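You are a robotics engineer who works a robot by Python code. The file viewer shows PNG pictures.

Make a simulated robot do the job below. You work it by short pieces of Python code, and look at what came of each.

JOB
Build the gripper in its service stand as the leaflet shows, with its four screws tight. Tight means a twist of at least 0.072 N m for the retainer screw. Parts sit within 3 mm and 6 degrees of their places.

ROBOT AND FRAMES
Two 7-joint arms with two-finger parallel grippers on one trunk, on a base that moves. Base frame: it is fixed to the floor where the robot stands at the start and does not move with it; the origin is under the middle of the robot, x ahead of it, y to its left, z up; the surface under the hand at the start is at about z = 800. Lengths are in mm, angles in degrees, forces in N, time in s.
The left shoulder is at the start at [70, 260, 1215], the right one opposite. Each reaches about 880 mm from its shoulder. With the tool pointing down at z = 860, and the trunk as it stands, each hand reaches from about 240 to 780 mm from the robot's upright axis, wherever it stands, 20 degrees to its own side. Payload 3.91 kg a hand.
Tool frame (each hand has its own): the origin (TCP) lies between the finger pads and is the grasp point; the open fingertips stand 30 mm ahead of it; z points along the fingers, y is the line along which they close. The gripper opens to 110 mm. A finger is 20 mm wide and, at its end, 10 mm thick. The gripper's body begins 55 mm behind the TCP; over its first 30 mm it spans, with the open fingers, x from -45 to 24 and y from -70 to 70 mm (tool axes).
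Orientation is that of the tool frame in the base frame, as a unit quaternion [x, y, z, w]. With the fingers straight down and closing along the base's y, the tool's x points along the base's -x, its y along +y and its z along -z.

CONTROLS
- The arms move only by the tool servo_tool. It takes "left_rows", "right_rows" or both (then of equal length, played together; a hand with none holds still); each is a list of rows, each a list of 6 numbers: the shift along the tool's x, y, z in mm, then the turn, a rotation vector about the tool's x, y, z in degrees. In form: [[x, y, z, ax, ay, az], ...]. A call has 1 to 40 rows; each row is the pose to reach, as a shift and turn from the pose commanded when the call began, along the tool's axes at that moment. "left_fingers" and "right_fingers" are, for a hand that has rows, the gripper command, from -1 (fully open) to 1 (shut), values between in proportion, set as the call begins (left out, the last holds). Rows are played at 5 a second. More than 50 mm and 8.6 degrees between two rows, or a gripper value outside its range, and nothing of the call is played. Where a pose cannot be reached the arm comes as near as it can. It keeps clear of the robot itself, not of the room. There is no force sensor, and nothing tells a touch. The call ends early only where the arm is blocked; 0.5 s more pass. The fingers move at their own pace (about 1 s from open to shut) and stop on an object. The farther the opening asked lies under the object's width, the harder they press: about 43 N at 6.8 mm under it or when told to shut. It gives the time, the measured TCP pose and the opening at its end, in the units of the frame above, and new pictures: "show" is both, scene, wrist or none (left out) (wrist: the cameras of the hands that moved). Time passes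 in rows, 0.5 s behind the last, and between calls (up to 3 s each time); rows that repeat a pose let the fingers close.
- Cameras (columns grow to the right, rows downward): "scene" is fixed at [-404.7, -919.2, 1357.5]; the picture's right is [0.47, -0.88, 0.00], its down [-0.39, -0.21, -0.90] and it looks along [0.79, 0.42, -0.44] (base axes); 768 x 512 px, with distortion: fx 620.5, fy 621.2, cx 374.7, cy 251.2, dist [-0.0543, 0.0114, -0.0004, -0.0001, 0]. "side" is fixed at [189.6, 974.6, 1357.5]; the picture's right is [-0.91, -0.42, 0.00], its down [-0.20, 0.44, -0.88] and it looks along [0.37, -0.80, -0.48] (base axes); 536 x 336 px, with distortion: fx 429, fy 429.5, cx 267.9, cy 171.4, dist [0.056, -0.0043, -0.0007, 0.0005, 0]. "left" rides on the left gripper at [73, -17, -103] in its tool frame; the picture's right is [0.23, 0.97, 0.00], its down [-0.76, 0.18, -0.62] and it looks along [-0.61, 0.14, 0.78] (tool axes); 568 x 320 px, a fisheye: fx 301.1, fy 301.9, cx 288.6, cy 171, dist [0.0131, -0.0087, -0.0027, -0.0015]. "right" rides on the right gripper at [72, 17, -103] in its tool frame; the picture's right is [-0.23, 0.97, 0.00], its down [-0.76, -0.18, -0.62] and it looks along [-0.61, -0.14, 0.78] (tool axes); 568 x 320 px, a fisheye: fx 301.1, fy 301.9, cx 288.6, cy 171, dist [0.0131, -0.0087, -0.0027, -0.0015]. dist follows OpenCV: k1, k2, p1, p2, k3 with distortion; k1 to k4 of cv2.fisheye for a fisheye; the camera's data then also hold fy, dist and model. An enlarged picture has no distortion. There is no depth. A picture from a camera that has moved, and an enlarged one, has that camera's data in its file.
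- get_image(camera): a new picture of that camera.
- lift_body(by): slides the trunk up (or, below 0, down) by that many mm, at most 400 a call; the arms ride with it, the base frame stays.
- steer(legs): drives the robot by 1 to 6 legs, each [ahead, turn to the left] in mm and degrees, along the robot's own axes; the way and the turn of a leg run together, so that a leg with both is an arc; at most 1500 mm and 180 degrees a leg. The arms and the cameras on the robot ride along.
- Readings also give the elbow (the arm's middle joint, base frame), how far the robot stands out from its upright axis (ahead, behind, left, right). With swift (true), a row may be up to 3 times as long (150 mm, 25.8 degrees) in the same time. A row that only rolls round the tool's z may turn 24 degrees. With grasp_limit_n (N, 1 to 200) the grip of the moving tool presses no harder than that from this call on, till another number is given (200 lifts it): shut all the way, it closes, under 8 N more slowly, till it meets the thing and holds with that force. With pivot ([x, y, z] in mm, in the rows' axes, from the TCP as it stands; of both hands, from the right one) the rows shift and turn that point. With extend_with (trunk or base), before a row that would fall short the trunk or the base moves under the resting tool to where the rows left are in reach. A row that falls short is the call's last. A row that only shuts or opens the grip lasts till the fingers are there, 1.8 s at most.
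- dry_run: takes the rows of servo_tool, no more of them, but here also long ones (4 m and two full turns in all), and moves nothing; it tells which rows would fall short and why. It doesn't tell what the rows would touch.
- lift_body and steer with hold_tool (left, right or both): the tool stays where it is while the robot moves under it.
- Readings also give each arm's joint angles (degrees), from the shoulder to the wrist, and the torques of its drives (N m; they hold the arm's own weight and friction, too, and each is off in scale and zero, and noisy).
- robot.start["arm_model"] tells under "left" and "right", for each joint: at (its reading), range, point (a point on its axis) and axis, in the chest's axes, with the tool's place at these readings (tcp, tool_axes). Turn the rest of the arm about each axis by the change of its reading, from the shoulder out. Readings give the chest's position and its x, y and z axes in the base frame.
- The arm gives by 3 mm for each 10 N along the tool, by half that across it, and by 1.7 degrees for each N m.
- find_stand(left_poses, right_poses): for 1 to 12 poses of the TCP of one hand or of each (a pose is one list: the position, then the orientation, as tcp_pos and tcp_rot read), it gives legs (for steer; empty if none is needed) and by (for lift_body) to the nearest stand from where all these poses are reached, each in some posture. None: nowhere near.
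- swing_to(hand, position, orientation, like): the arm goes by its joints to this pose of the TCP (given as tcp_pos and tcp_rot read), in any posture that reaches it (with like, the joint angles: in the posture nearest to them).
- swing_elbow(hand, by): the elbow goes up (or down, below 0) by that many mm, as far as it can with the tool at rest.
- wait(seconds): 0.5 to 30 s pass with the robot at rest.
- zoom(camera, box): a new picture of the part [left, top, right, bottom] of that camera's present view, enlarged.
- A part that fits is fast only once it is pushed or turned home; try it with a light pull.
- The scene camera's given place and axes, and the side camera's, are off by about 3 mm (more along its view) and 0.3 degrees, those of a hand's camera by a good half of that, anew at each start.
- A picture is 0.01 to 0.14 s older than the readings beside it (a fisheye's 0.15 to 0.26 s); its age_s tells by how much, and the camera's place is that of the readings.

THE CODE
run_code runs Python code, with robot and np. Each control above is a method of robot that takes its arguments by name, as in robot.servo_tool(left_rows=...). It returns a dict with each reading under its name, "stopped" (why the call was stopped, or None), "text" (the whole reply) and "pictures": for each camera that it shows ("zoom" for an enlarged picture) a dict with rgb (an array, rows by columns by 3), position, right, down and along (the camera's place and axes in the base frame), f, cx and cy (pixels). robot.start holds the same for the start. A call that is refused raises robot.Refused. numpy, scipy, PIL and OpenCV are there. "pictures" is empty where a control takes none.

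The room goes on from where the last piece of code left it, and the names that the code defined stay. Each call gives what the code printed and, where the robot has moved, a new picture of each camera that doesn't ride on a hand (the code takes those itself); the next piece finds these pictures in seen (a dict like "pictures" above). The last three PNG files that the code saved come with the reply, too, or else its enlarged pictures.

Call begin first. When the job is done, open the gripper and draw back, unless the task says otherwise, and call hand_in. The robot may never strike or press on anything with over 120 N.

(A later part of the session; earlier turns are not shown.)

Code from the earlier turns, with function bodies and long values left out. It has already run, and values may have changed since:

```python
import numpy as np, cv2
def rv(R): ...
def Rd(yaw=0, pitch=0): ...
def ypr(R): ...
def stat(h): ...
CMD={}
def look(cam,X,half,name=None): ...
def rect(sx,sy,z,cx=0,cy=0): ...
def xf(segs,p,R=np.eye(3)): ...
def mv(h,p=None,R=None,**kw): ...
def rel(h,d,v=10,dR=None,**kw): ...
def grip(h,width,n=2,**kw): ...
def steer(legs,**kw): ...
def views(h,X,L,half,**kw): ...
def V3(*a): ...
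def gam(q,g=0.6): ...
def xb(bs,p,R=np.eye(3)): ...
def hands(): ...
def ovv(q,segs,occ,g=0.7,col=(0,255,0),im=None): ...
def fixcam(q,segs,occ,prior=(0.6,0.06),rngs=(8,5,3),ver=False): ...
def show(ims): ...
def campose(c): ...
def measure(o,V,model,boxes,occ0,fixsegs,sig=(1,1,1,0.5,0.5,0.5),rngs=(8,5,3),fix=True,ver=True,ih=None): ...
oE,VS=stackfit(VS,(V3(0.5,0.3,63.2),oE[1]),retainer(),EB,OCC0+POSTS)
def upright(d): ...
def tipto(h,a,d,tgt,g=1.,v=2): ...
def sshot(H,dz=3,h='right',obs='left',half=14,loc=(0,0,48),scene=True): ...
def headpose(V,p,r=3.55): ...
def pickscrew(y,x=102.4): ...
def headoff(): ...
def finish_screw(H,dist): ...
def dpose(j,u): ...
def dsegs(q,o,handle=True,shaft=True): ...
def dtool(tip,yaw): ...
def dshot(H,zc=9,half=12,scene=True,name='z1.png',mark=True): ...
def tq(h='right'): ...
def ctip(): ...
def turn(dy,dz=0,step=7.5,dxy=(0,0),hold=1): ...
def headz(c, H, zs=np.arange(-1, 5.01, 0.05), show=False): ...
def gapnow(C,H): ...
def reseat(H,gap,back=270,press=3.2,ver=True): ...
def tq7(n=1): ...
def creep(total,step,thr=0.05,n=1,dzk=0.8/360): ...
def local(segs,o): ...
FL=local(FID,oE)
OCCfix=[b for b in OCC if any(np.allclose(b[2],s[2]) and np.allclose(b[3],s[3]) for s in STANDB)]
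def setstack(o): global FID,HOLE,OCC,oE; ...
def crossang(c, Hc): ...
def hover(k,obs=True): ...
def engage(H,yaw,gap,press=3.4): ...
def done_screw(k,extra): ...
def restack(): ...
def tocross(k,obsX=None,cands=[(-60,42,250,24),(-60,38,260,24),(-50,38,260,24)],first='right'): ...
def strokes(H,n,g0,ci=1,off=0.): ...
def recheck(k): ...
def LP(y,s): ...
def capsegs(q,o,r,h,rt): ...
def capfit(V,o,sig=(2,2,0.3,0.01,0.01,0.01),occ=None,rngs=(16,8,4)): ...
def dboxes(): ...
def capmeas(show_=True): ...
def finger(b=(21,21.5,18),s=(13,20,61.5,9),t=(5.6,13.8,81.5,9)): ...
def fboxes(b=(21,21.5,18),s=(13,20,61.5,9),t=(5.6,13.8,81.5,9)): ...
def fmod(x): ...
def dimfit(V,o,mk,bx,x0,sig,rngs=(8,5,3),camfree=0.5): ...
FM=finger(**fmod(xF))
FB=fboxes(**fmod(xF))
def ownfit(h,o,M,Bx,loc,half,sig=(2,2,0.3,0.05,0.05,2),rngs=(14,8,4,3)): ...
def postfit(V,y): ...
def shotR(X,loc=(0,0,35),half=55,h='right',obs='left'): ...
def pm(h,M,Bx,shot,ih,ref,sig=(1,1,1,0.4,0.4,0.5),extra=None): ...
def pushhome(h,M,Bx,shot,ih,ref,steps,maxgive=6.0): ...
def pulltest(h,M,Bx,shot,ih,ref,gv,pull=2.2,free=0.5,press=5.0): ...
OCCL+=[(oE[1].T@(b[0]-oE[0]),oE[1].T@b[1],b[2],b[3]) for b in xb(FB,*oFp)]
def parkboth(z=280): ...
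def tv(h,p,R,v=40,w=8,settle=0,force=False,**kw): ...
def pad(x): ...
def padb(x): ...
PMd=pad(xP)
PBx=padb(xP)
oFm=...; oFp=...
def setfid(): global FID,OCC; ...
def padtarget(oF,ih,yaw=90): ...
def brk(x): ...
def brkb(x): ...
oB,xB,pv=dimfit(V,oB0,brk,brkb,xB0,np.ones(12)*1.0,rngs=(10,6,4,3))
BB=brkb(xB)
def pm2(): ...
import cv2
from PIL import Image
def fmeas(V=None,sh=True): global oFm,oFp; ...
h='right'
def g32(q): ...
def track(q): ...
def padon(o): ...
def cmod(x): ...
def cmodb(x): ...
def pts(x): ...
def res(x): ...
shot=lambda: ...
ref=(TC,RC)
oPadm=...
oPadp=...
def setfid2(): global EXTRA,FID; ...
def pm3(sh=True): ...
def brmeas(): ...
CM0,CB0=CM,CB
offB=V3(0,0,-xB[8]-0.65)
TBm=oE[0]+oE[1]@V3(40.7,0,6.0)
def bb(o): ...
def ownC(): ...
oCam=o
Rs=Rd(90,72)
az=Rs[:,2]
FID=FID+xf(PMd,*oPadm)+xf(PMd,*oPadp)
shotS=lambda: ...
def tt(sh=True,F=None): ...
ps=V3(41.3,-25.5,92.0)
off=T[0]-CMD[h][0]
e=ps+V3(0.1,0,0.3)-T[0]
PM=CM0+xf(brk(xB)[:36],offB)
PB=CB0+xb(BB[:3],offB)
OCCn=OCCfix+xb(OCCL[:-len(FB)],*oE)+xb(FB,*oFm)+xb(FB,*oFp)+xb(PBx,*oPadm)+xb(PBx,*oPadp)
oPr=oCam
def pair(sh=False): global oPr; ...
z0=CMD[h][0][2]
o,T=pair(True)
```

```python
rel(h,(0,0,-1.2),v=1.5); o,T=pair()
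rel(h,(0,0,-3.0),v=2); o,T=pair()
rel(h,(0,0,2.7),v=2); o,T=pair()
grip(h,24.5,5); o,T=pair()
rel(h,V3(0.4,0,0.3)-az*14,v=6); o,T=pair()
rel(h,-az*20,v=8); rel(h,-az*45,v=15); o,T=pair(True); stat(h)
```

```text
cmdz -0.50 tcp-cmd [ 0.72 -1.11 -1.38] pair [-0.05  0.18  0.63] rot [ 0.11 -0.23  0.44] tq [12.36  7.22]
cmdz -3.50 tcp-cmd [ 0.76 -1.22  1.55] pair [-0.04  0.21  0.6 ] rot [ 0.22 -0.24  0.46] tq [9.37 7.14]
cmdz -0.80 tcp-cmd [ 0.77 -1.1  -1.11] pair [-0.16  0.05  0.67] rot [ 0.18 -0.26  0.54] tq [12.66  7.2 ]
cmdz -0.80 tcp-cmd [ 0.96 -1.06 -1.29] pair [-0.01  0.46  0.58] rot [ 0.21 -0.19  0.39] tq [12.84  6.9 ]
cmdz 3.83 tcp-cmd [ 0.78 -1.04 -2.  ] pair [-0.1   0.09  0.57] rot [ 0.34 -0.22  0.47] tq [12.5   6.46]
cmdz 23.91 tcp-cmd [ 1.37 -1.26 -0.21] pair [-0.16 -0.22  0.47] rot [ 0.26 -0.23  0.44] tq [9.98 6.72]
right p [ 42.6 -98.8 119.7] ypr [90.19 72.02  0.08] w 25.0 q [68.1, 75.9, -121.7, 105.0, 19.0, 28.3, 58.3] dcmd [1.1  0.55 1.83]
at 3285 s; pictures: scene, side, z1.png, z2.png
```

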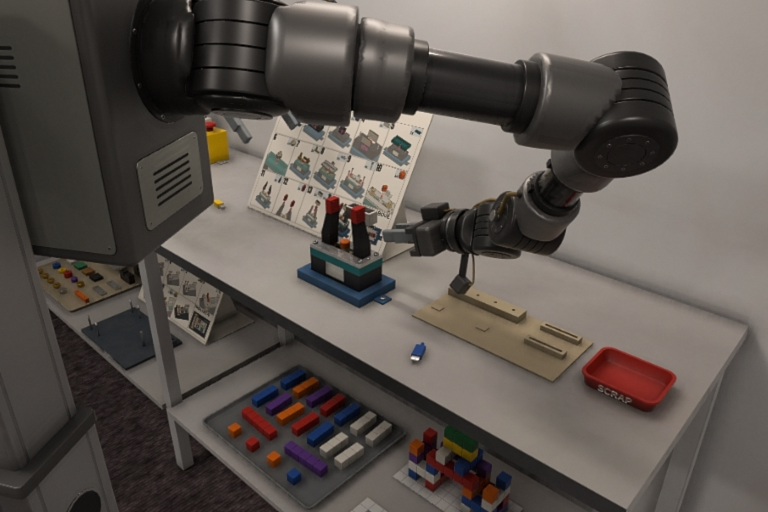

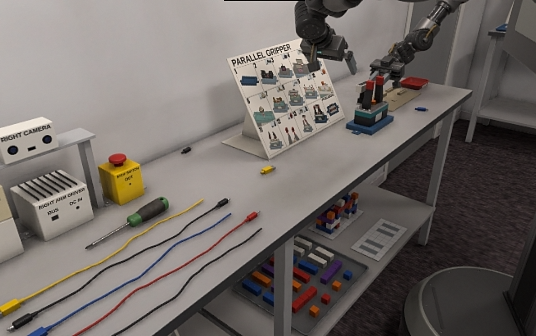

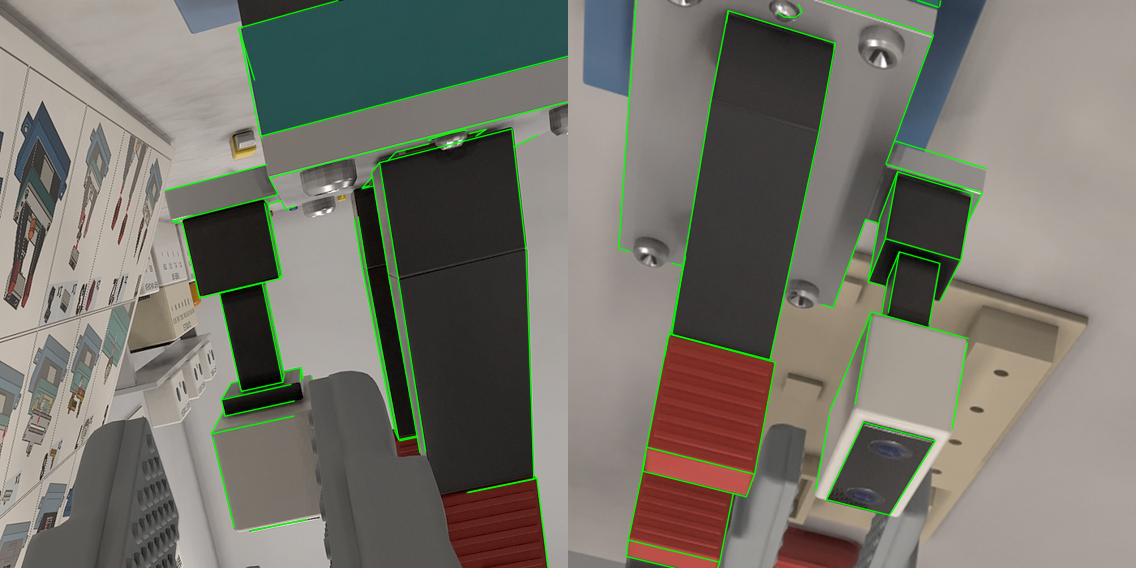

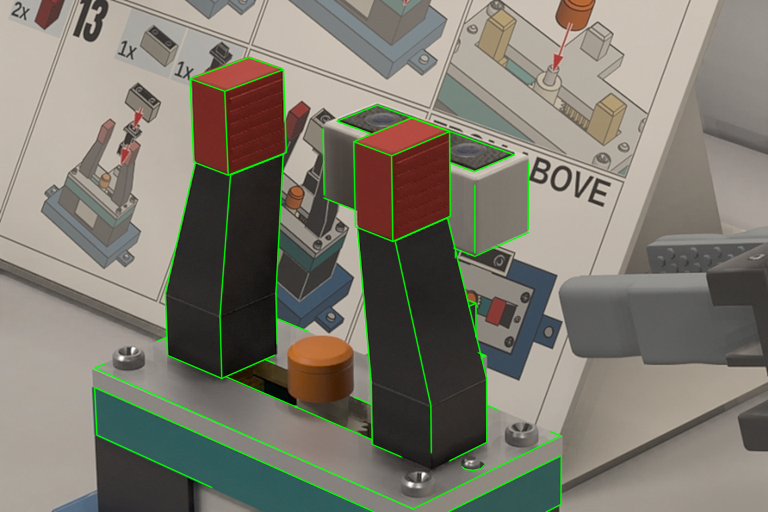

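```python
oCam=oPr
tv(h,V3(41.5,-130,160),Rs,v=25)
tv(h,V3(20,-130,230),Rd(90,45))
R0_=Rd(90,0)
tv(h,V3(0.7,-70,240),R0_,width=29)
tv(h,V3(0.7,-44,200),R0_,v=25,settle=2); stat(h)
OCC=OCCn+xb(PB,*oCam); FID2=FID+xf(PM,*oCam)
def tt2(X,sh=True):
    import io,contextlib
    Vs=[look('right',X,55),look('left',X,60),look('scene',X,75)]; V2=[]
    with contextlib.redirect_stdout(io.StringIO()):
      for q in Vs:
        r=fixcam(q,FID2,OCC+hands(),prior=(2.0,0.1),rngs=(24,16,10,6,4),ver=False); V2.append(r if isinstance(r,dict) else q)
    T=campose(V2[0]); print('true tcp',T[0],ypr(T[1]),'true-cmd',T[0]-CMD[h][0],'tq',tq(h)[:2])
    w=V2[0]['w']
    if sh: show([ovv(q,FID2+xf(rect(20,w+20,0),T[0]+T[1]@V3(0,0,30),T[1]),OCC,0.6) for q in V2])
    return T,V2
T,V2=tt2(V3(5,-36,130))
```

```text
right p [  0.8  -43.25 201.4 ] ypr [90.18 -0.02  0.16] w 29.0 q [109.1, 41.7, -116.2, 125.6, -71.0, 4.1, 110.4] dcmd [0.1  0.75 1.4 ]
true tcp [  0.88 -42.65 199.37] [90.15  0.06  0.2 ] true-cmd [ 0.18  1.35 -0.63] tq [17.75 -0.48]
at 3294 s; pictures: scene, side, z1.png, z2.png
```

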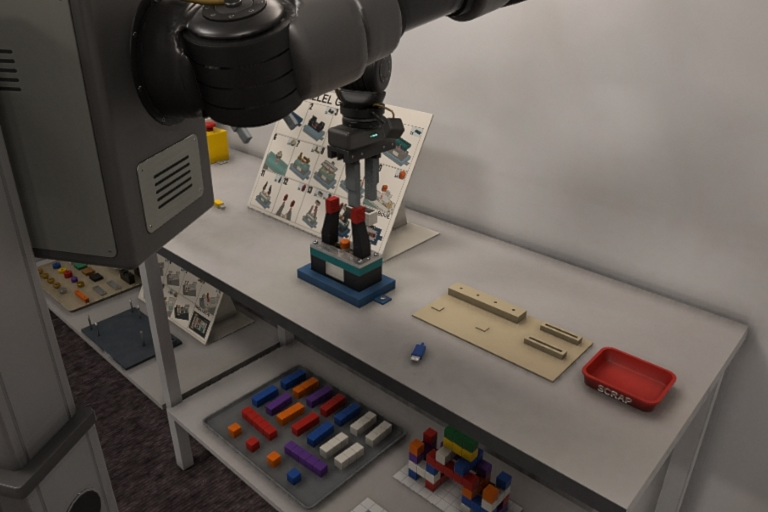

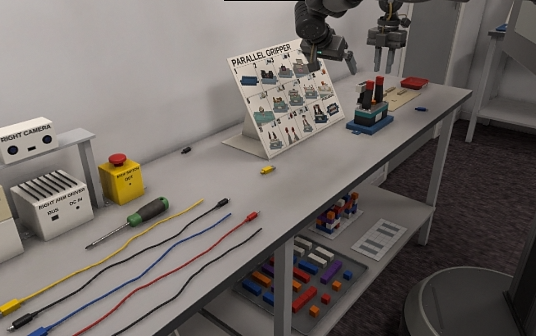

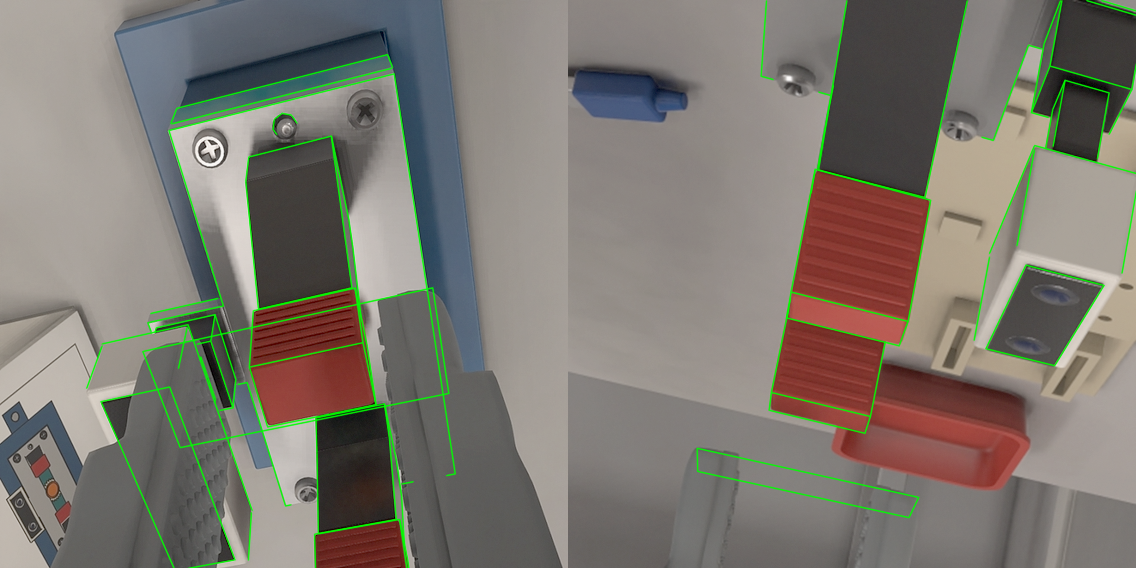

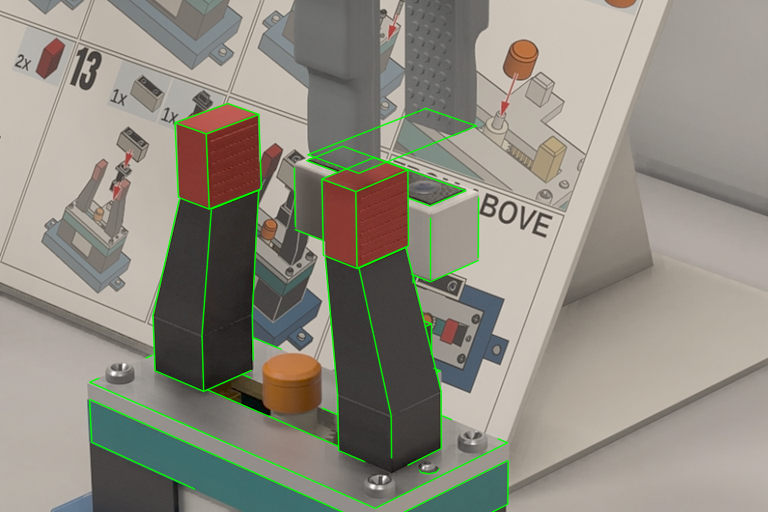

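```python
def gotrue(P,T,v=10):
    mv(h,P-(T[0]-CMD[h][0]),R0_,v=v)
Xf=0.5*(oFm[0][0]+oPadm[0][0]); print(Xf)
Pm=V3(Xf,-45,109.5); Xl=V3(5,-40,105)
gotrue(Pm+V3(0,0,68),T); T,V2=tt2(V3(5,-36,125),False)
gotrue(Pm+V3(0,0,30),T); T,V2=tt2(Xl,False)
gotrue(Pm,T,v=8); T,V2=tt2(Xl,False)
if abs(T[0][0]-Xf)>0.35: gotrue(Pm,T,v=2)
T,V2=tt2(Xl)
```

```text
0.5620475631488238
true tcp [ -0.66 -44.75 177.96] [90.16  0.08  0.18] true-cmd [-0.46  1.61 -0.78] tq [18.58 -0.03]
true tcp [  1.28 -45.49 138.78] [90.2   0.05  0.17] true-cmd [-0.13  1.16 -1.16] tq [18.88  0.47]
true tcp [  0.42 -43.87 109.92] [90.08 -0.42 -0.12] true-cmd [-0.3   0.33 -1.05] tq [19.28  0.98]
true tcp [  0.42 -43.84 109.88] [90.05 -0.42 -0.11] true-cmd [-0.3   0.37 -1.08] tq [19.28  0.98]
at 3300 s; pictures: scene, side, z1.png, z2.png
```

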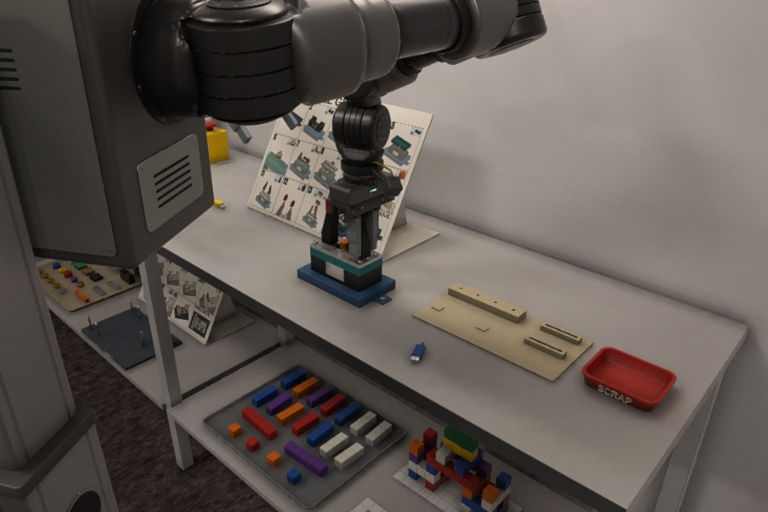

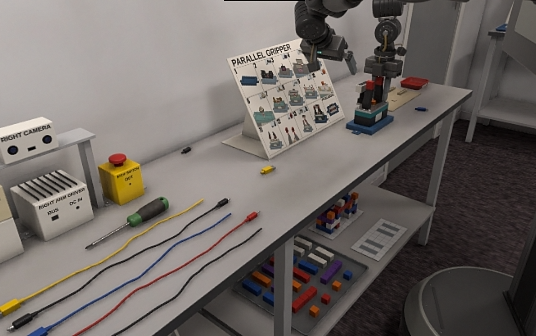

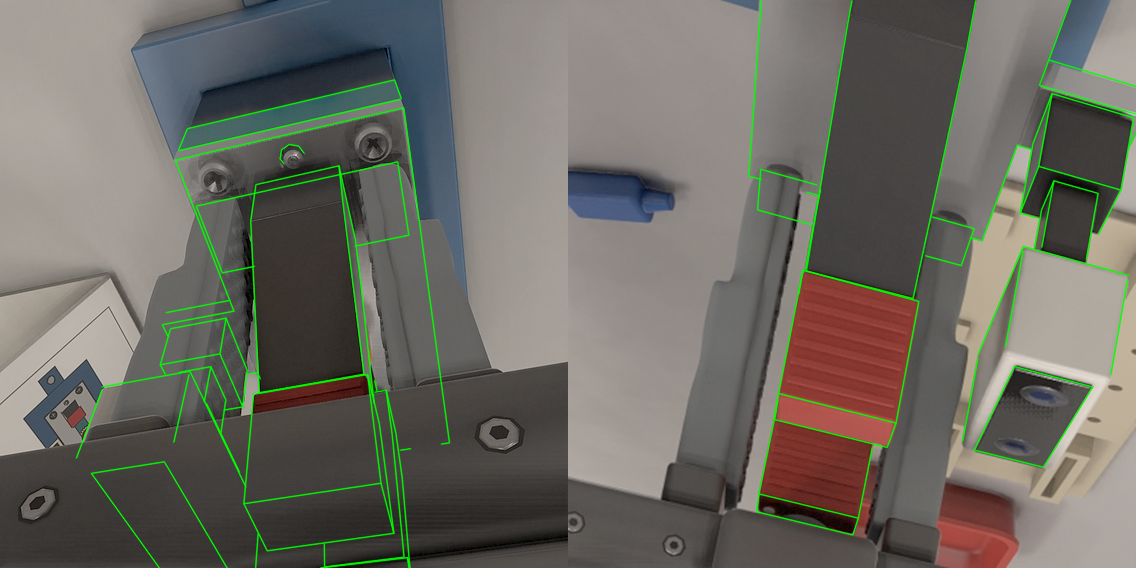

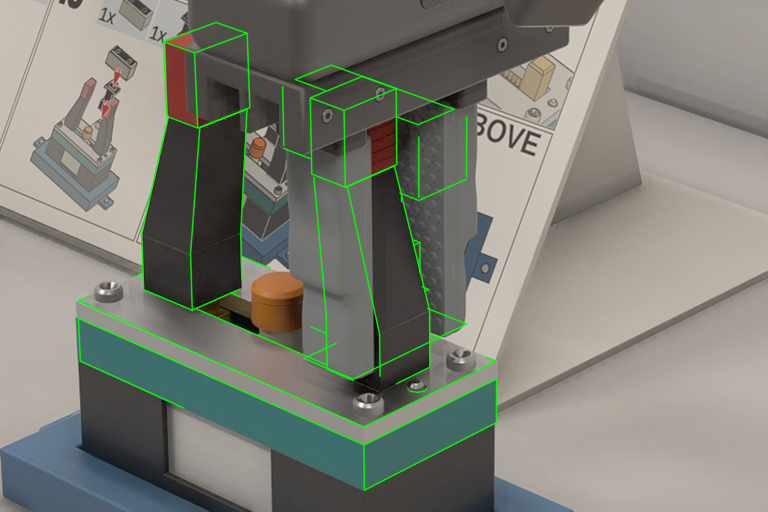

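```python
def repress(Xl):
    grip(h,0,8,grasp_limit_n=45); stat(h); tt2(Xl,False)
    rel(h,(0,0,-2.3),v=2); tt2(Xl,False)
    rel(h,(0,0,-2.3),v=2); tt2(Xl,False)
    rel(h,(0,0,4.0),v=2); tt2(Xl,False)
    grip(h,29,5); T,_=tt2(Xl,False)
    rel(h,(0,0,25),v=10); rel(h,(0,0,40),v=15); rel(h,(0,0,35),v=25)
repress(Xl)
T,V2=tt2(V3(5,0,120))
```

```text
right p [  0.95 -43.41 111.1 ] ypr [90.11 -0.23 -0.11] w 21.5 q [97.0, 39.9, -119.9, 119.8, -65.4, -7.6, 106.1] dcmd [0.23 0.79 0.13]
true tcp [  0.69 -43.84 109.59] [90.01 -0.41 -0.03] true-cmd [-0.03  0.37 -1.38] tq [18.72  0.65]
true tcp [  0.77 -44.04 109.83] [90.04 -0.33 -0.01] true-cmd [0.05 0.17 1.16] tq [17.8   0.77]
true tcp [  0.54 -44.1  109.95] [90.07 -0.26 -0.19] true-cmd [-0.18  0.11  3.58] tq [15.39  0.67]
true tcp [  0.41 -44.5  110.35] [90.02 -0.26 -0.11] true-cmd [-0.31 -0.29 -0.02] tq [17.96  0.23]
true tcp [  0.93 -44.36 110.15] [89.92 -0.28  0.07] true-cmd [ 0.21 -0.15 -0.22] tq [18.73  0.82]
true tcp [  0.05 -44.21 207.14] [90.31 -0.42  0.14] true-cmd [-0.67 -0.01 -3.23] tq [17.46 -1.11]
at 3312 s; pictures: scene, side, z1.png, z2.png
```

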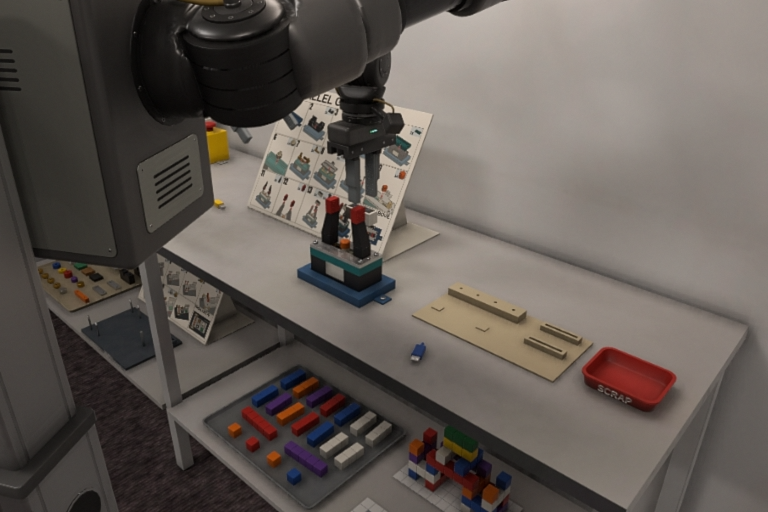

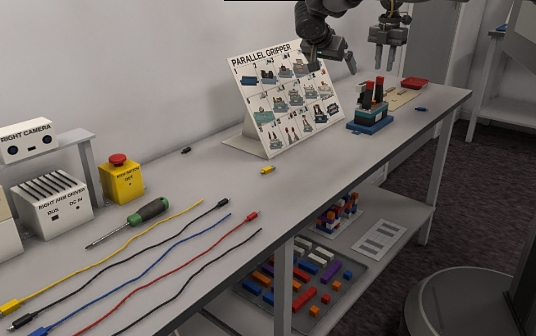

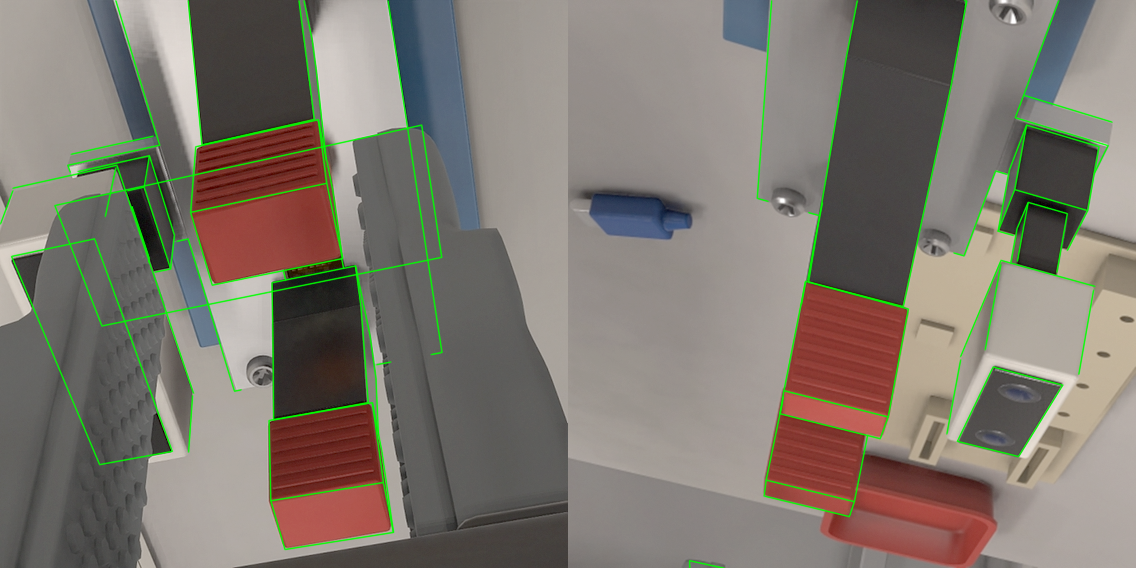

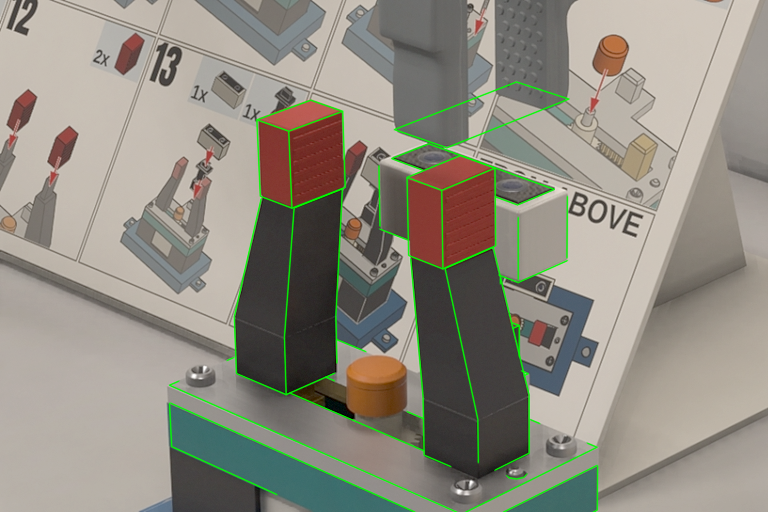

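```python
Xf=0.5*(oFp[0][0]+oPadp[0][0]); print(Xf)
Pp=V3(Xf,44,109.5); Xl=V3(5,40,105)
mv(h,V3(Xf,43,210),R0_,v=30); T,V2=tt2(V3(5,30,125),False)
gotrue(Pp+V3(0,0,82),T); T,V2=tt2(V3(5,30,125),False)
gotrue(Pp+V3(0,0,62),T); T,V2=tt2(V3(5,30,125),False)
gotrue(Pp+V3(0,0,30),T); T,V2=tt2(Xl,False)
gotrue(Pp,T,v=8); T,V2=tt2(Xl,False)
if abs(T[0][0]-Xf)>0.35: gotrue(Pp,T,v=2)
T,V2=tt2(Xl)
```

```text
1.244070323693033
true tcp [ -0.43  42.97 207.74] [89.93 -0.22 -0.1 ] true-cmd [-1.06  0.37 -2.01] tq [20.06  0.9 ]
true tcp [  1.19  43.93 192.91] [89.97 -0.29 -0.13] true-cmd [-0.92  0.5  -1.05] tq [20.86  1.12]
true tcp [  1.71  42.93 171.15] [89.9   0.35 -0.1 ] true-cmd [-0.09 -0.32 -1.45] tq [20.86  0.98]
true tcp [  2.36  43.72 139.7 ] [89.98  0.56 -0.08] true-cmd [ 1.17 -0.19 -1.02] tq [20.64  1.36]
true tcp [  1.55  43.96 109.67] [89.46 -0.1  -0.14] true-cmd [ 1.09 -0.07 -1.29] tq [21.26  1.47]
true tcp [  1.55  43.96 109.67] [89.46 -0.1  -0.14] true-cmd [ 1.09 -0.08 -1.3 ] tq [21.26  1.47]
at 3321 s; pictures: scene, side, z1.png, z2.png
```

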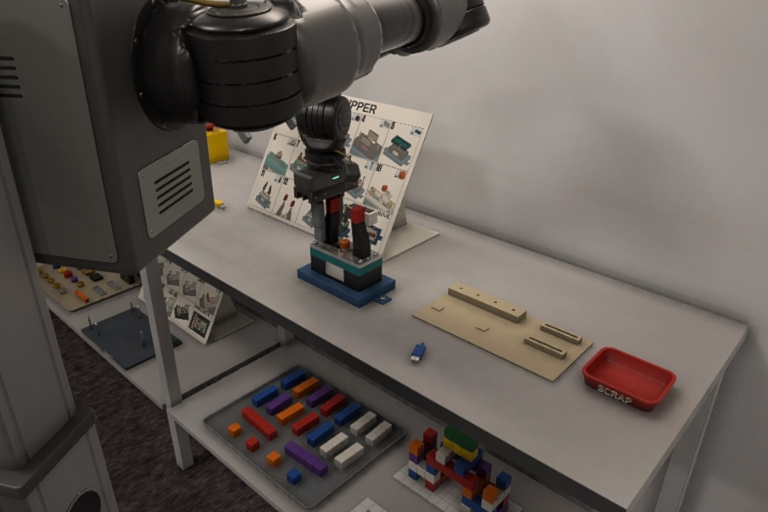

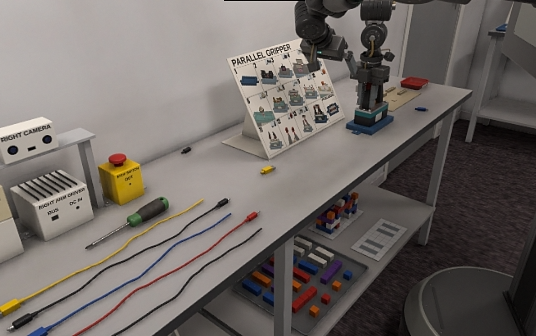

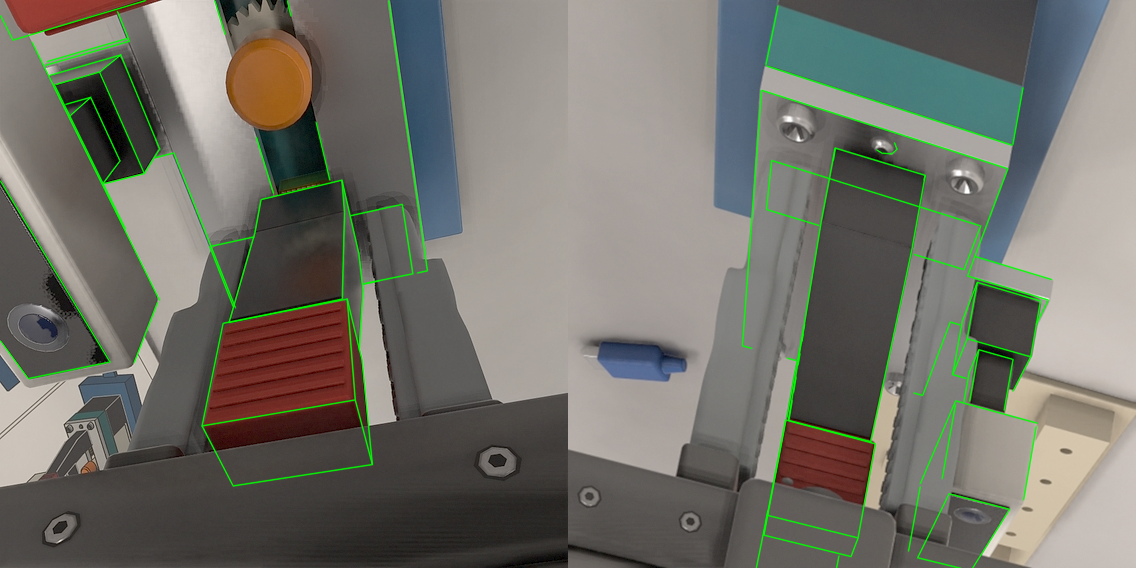

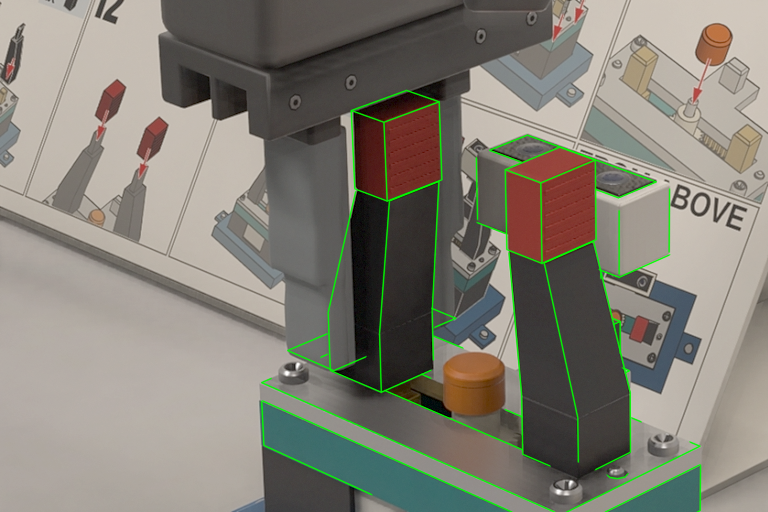

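```python
repress(Xl)
tv(h,V3(0,0,260),Rd(90,5),width=109)
X=V3(10,0,95)
VV=views('right',X,[(90,25,340,20),(35,35,340,20),(150,18,330,20)],85)
VV+= [look('left',X,85),look('scene',X,100)]
show([gam(q['rgb'],0.6) for q in VV[:3]])
```

```text
right p [  1.01  43.59 111.7 ] ypr [89.61 -0.16 -0.02] w 21.4 q [97.5, 26.5, -118.8, 109.7, -64.0, -1.8, 110.8] dcmd [ 0.55 -0.44  0.73]
true tcp [  1.8   44.17 109.26] [89.45 -0.15  0.26] true-cmd [ 1.34  0.13 -1.71] tq [21.31  1.25]
true tcp [  1.79  44.24 109.19] [89.44 -0.2   0.26] true-cmd [1.34 0.21 0.52] tq [20.18  1.21]
true tcp [  1.66  44.26 109.19] [89.51 -0.19  0.14] true-cmd [1.2  0.22 2.82] tq [17.41  0.7 ]
true tcp [  1.66  45.   108.29] [89.56 -0.23  0.42] true-cmd [ 1.2   0.96 -2.08] tq [20.97  0.71]
true tcp [  1.86  45.05 108.55] [89.44 -0.18  0.32] true-cmd [ 1.41  1.01 -1.82] tq [21.14  1.07]
(35, 35, 340, 20) path bad: m7 58 margin -55 err 0.0 q [ 101.  -34. -202.  174.  -33. -109. -114.]
at 3340 s; pictures: scene, side, z1.png, z2.png
```

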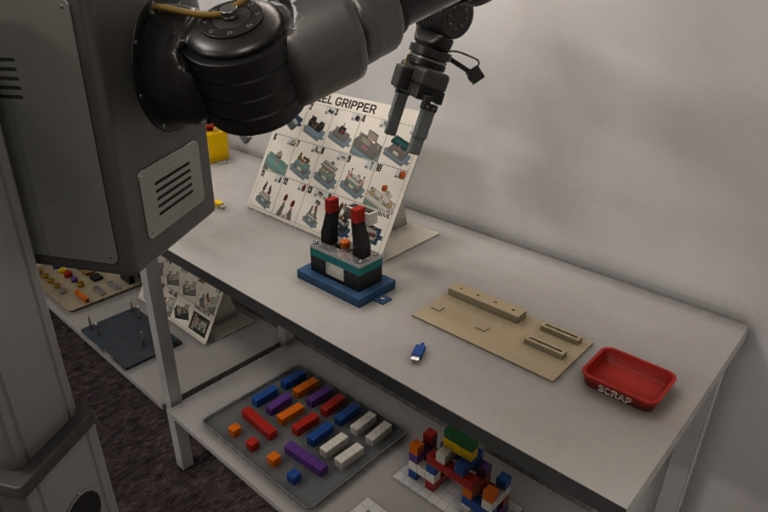

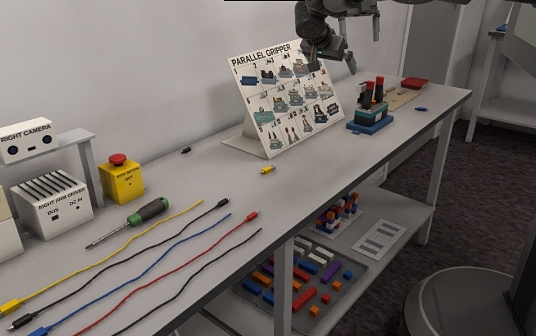

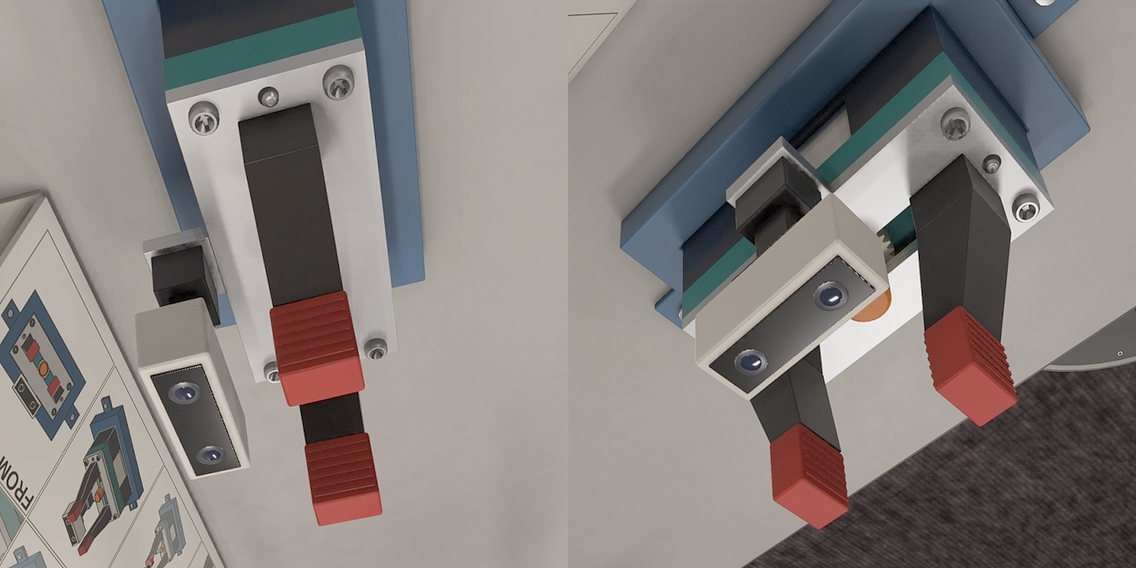

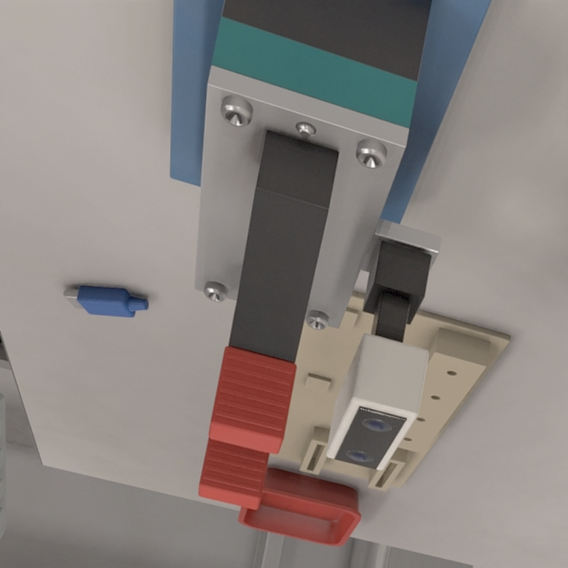

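```python
import io,contextlib
FP=xf(FL,*oE); V2=[]
with contextlib.redirect_stdout(io.StringIO()):
    for q in VV:
        q=dict(q); r=fixcam(q,FP+xf(PM,*oCam),OCC,prior=(2.0,0.1),rngs=(16,10,6,4,3)); V2.append(r if isinstance(r,dict) else q)
parts={'finger R':(oFm,FM,FB),'finger L':(oFp,FM,FB),'pad R':(oPadm,PMd,PBx),'pad L':(oPadp,PMd,PBx),'camera+bracket':(oCam,PM,PB)}
base=OCCfix+xb(OCCL[:-len(FB)],*oE); fit={}
for k,(o,M,Bx) in parts.items():
    occ=base+sum([xb(b,*oo) for kk,(oo,m,b) in parts.items() if kk!=k],[])
    with contextlib.redirect_stdout(io.StringIO()):
        r,_,ims=measure(o,V2,M,Bx,occ,FP,sig=(1,1.5,1,1,1,1),rngs=(10,6,4,3),fix=False,ver=False)
    fit[k]=r; Rr=oE[1].T@r[1]; yaw=np.degrees(np.arctan2(Rr[1,0],Rr[0,0]))
    print(k,(oE[1].T@(r[0]-oE[0])-V3(0,0,6)).round(2),'tilt %.2f yaw err %.2f'%(np.degrees(np.arccos(Rr[2,2])),(yaw+45)%90-45))
S=FP+sum([xf(parts[k][1],*fit[k]) for k in parts],[])
show([ovv(q,S,OCC,0.6) for q in (V2[0],V2[1],V2[3])])
```

```text
finger R [ -0.61 -40.65   1.12] tilt 0.23 yaw err 0.05
finger L [-0.22 40.94  0.87] tilt 0.44 yaw err -0.60
pad R [ -0.7  -31.63  63.09] tilt 0.48 yaw err 0.80
pad L [-0.07 31.83 62.89] tilt 0.64 yaw err -0.44
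camera+bracket [40.65  0.06 42.38] tilt 0.14 yaw err 0.10
at 3340 s; pictures: z1.png, z2.png
```

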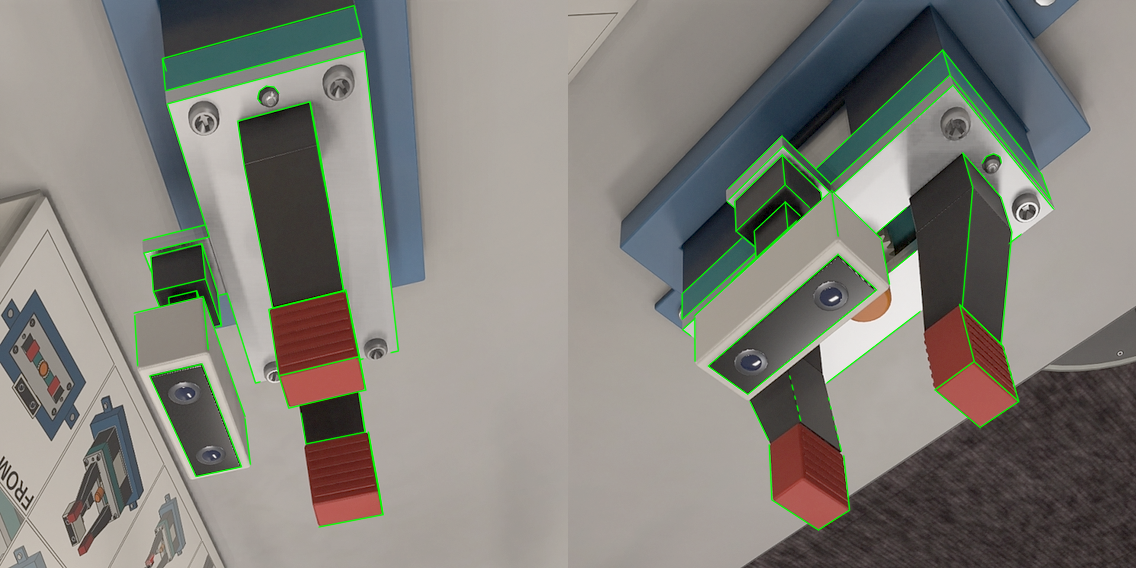

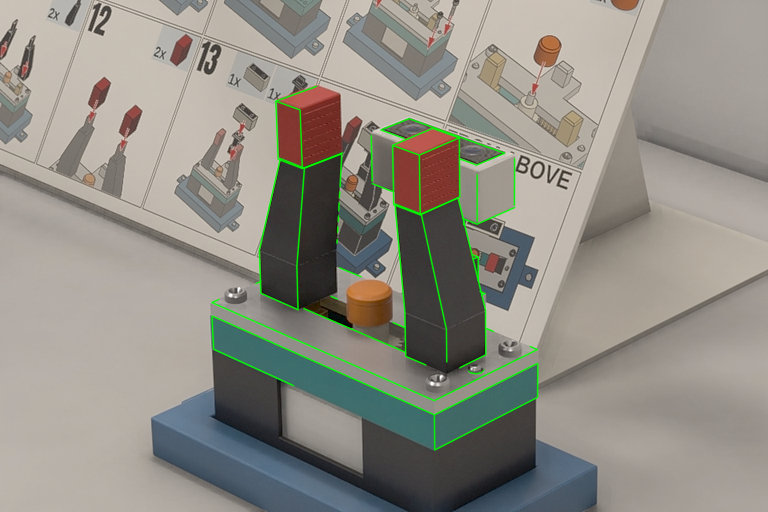

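```python
tv('right',V3(10,-140,330),Rd(100,12))
tv('left',V3(-90,300,330),Rd(-70,20))
steer([[0,-29]])
stat('right'); stat('left')
robot.wait(seconds=3)
a=robot.start['pictures']; 
s1=robot.get_image(camera='scene')['pictures']['scene']['rgb']; s2=robot.get_image(camera='side')['pictures']['side']['rgb']
Image.fromarray(np.hstack([a['scene']['rgb'],s1])).save('cmp1.png')
Image.fromarray(cv2.resize(np.hstack([a['side']['rgb'],s2]),None,fx=1.45,fy=1.45,interpolation=cv2.INTER_CUBIC)).save('cmp2.png')
Image.fromarray(gam(look('scene',V3(0,0,75),120)['rgb'],0.7)).save('fin.png')
```

```text
base [-517.14  -10.3    -0.18]
right p [-120.82 -380.04  328.6 ] ypr [70.83 12.22  0.  ] w 108.6 q [137.6, 65.5, -119.5, 130.4, -76.3, 25.1, 84.6] dcmd [0. 0. 0.]
left p [  9.9   51.02 332.1 ] ypr [-99.57  19.8    0.11] w 109.4 q [122.9, 17.3, -118.9, 99.2, -44.8, 32.9, 81.5] dcmd [0. 0. 0.]
at 3350 s; pictures: scene, side, cmp1.png, cmp2.png, fin.png
```

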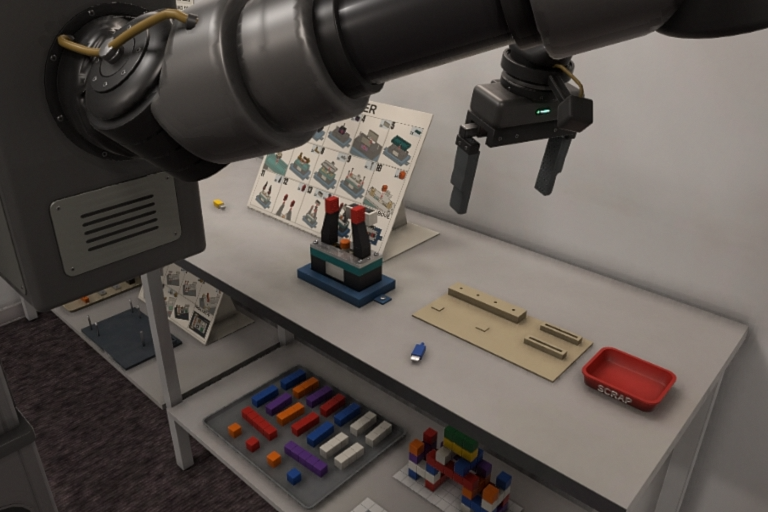

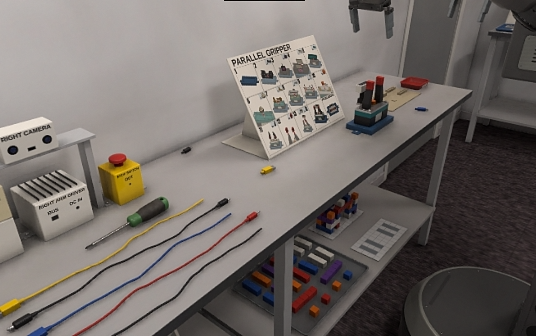

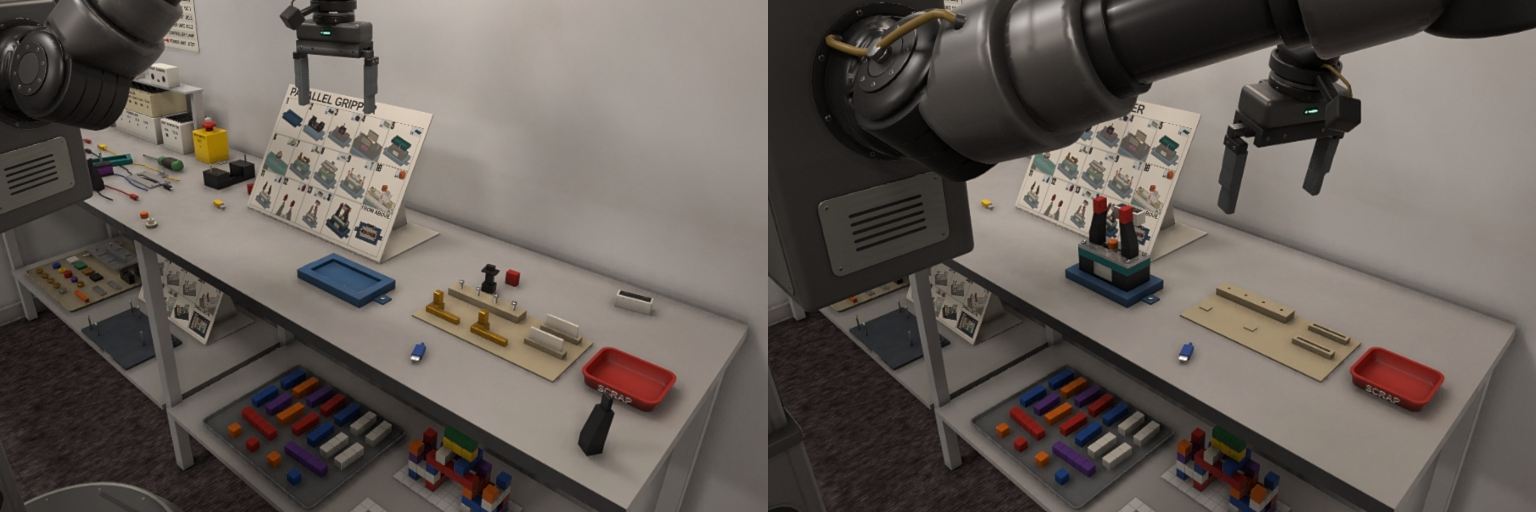

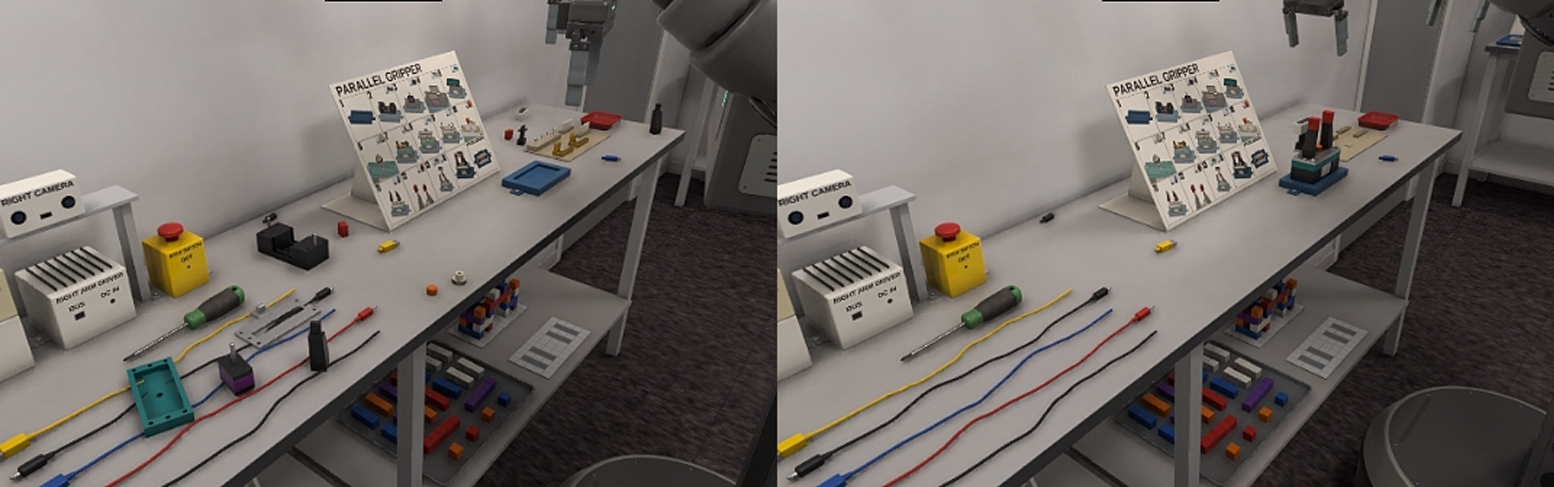

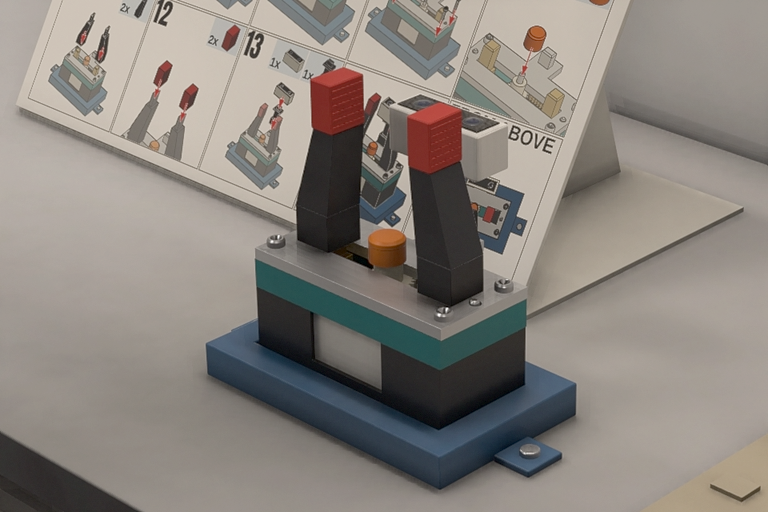

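```python
tv('left',V3(-110,300,335),Rd(-70,10))
stat('left'); stat('right')
robot.wait(seconds=2)
Image.fromarray(gam(look('scene',V3(0,0,75),120)['rgb'],0.7)).save('fin.png')
```

```text
left p [-111.66  299.8   333.4 ] ypr [-70.3   10.15  -0.03] w 109.4 q [139.5, 54.0, -124.5, 132.7, -66.2, 24.1, 97.3] dcmd [-1.08 -0.13 -1.04]
right p [-120.98 -380.19  328.7 ] ypr [70.83 12.22  0.  ] w 108.6 q [137.6, 65.5, -119.6, 130.4, -76.3, 25.1, 84.6] dcmd [-0.17 -0.15  0.1 ]
at 3355 s; pictures: scene, side, fin.png
```

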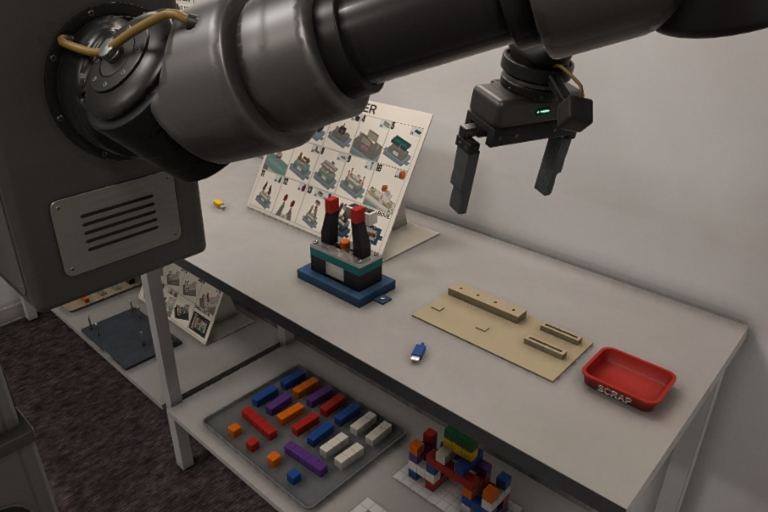

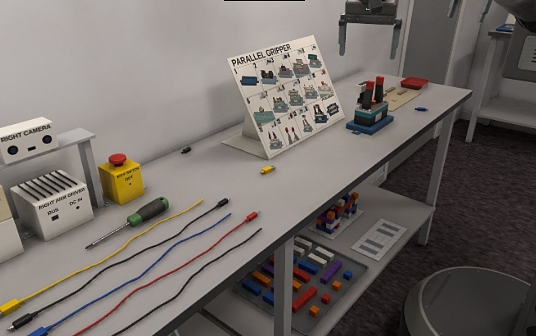

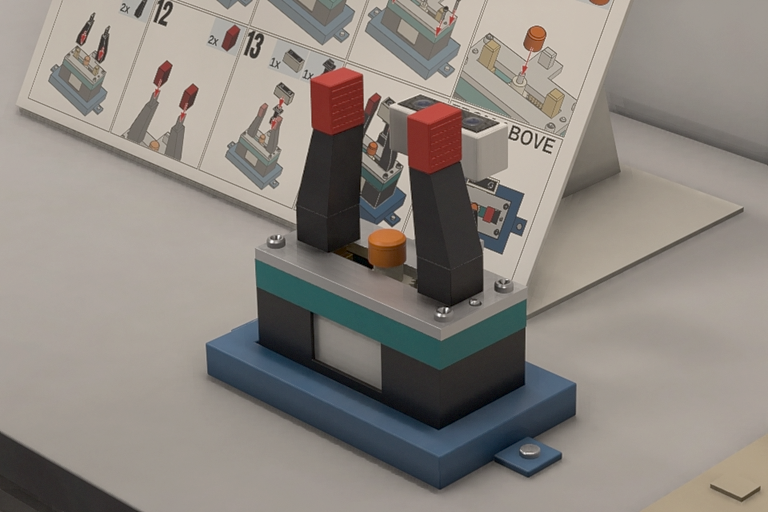

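Request:
hand_in()

```text
Handed in.
```

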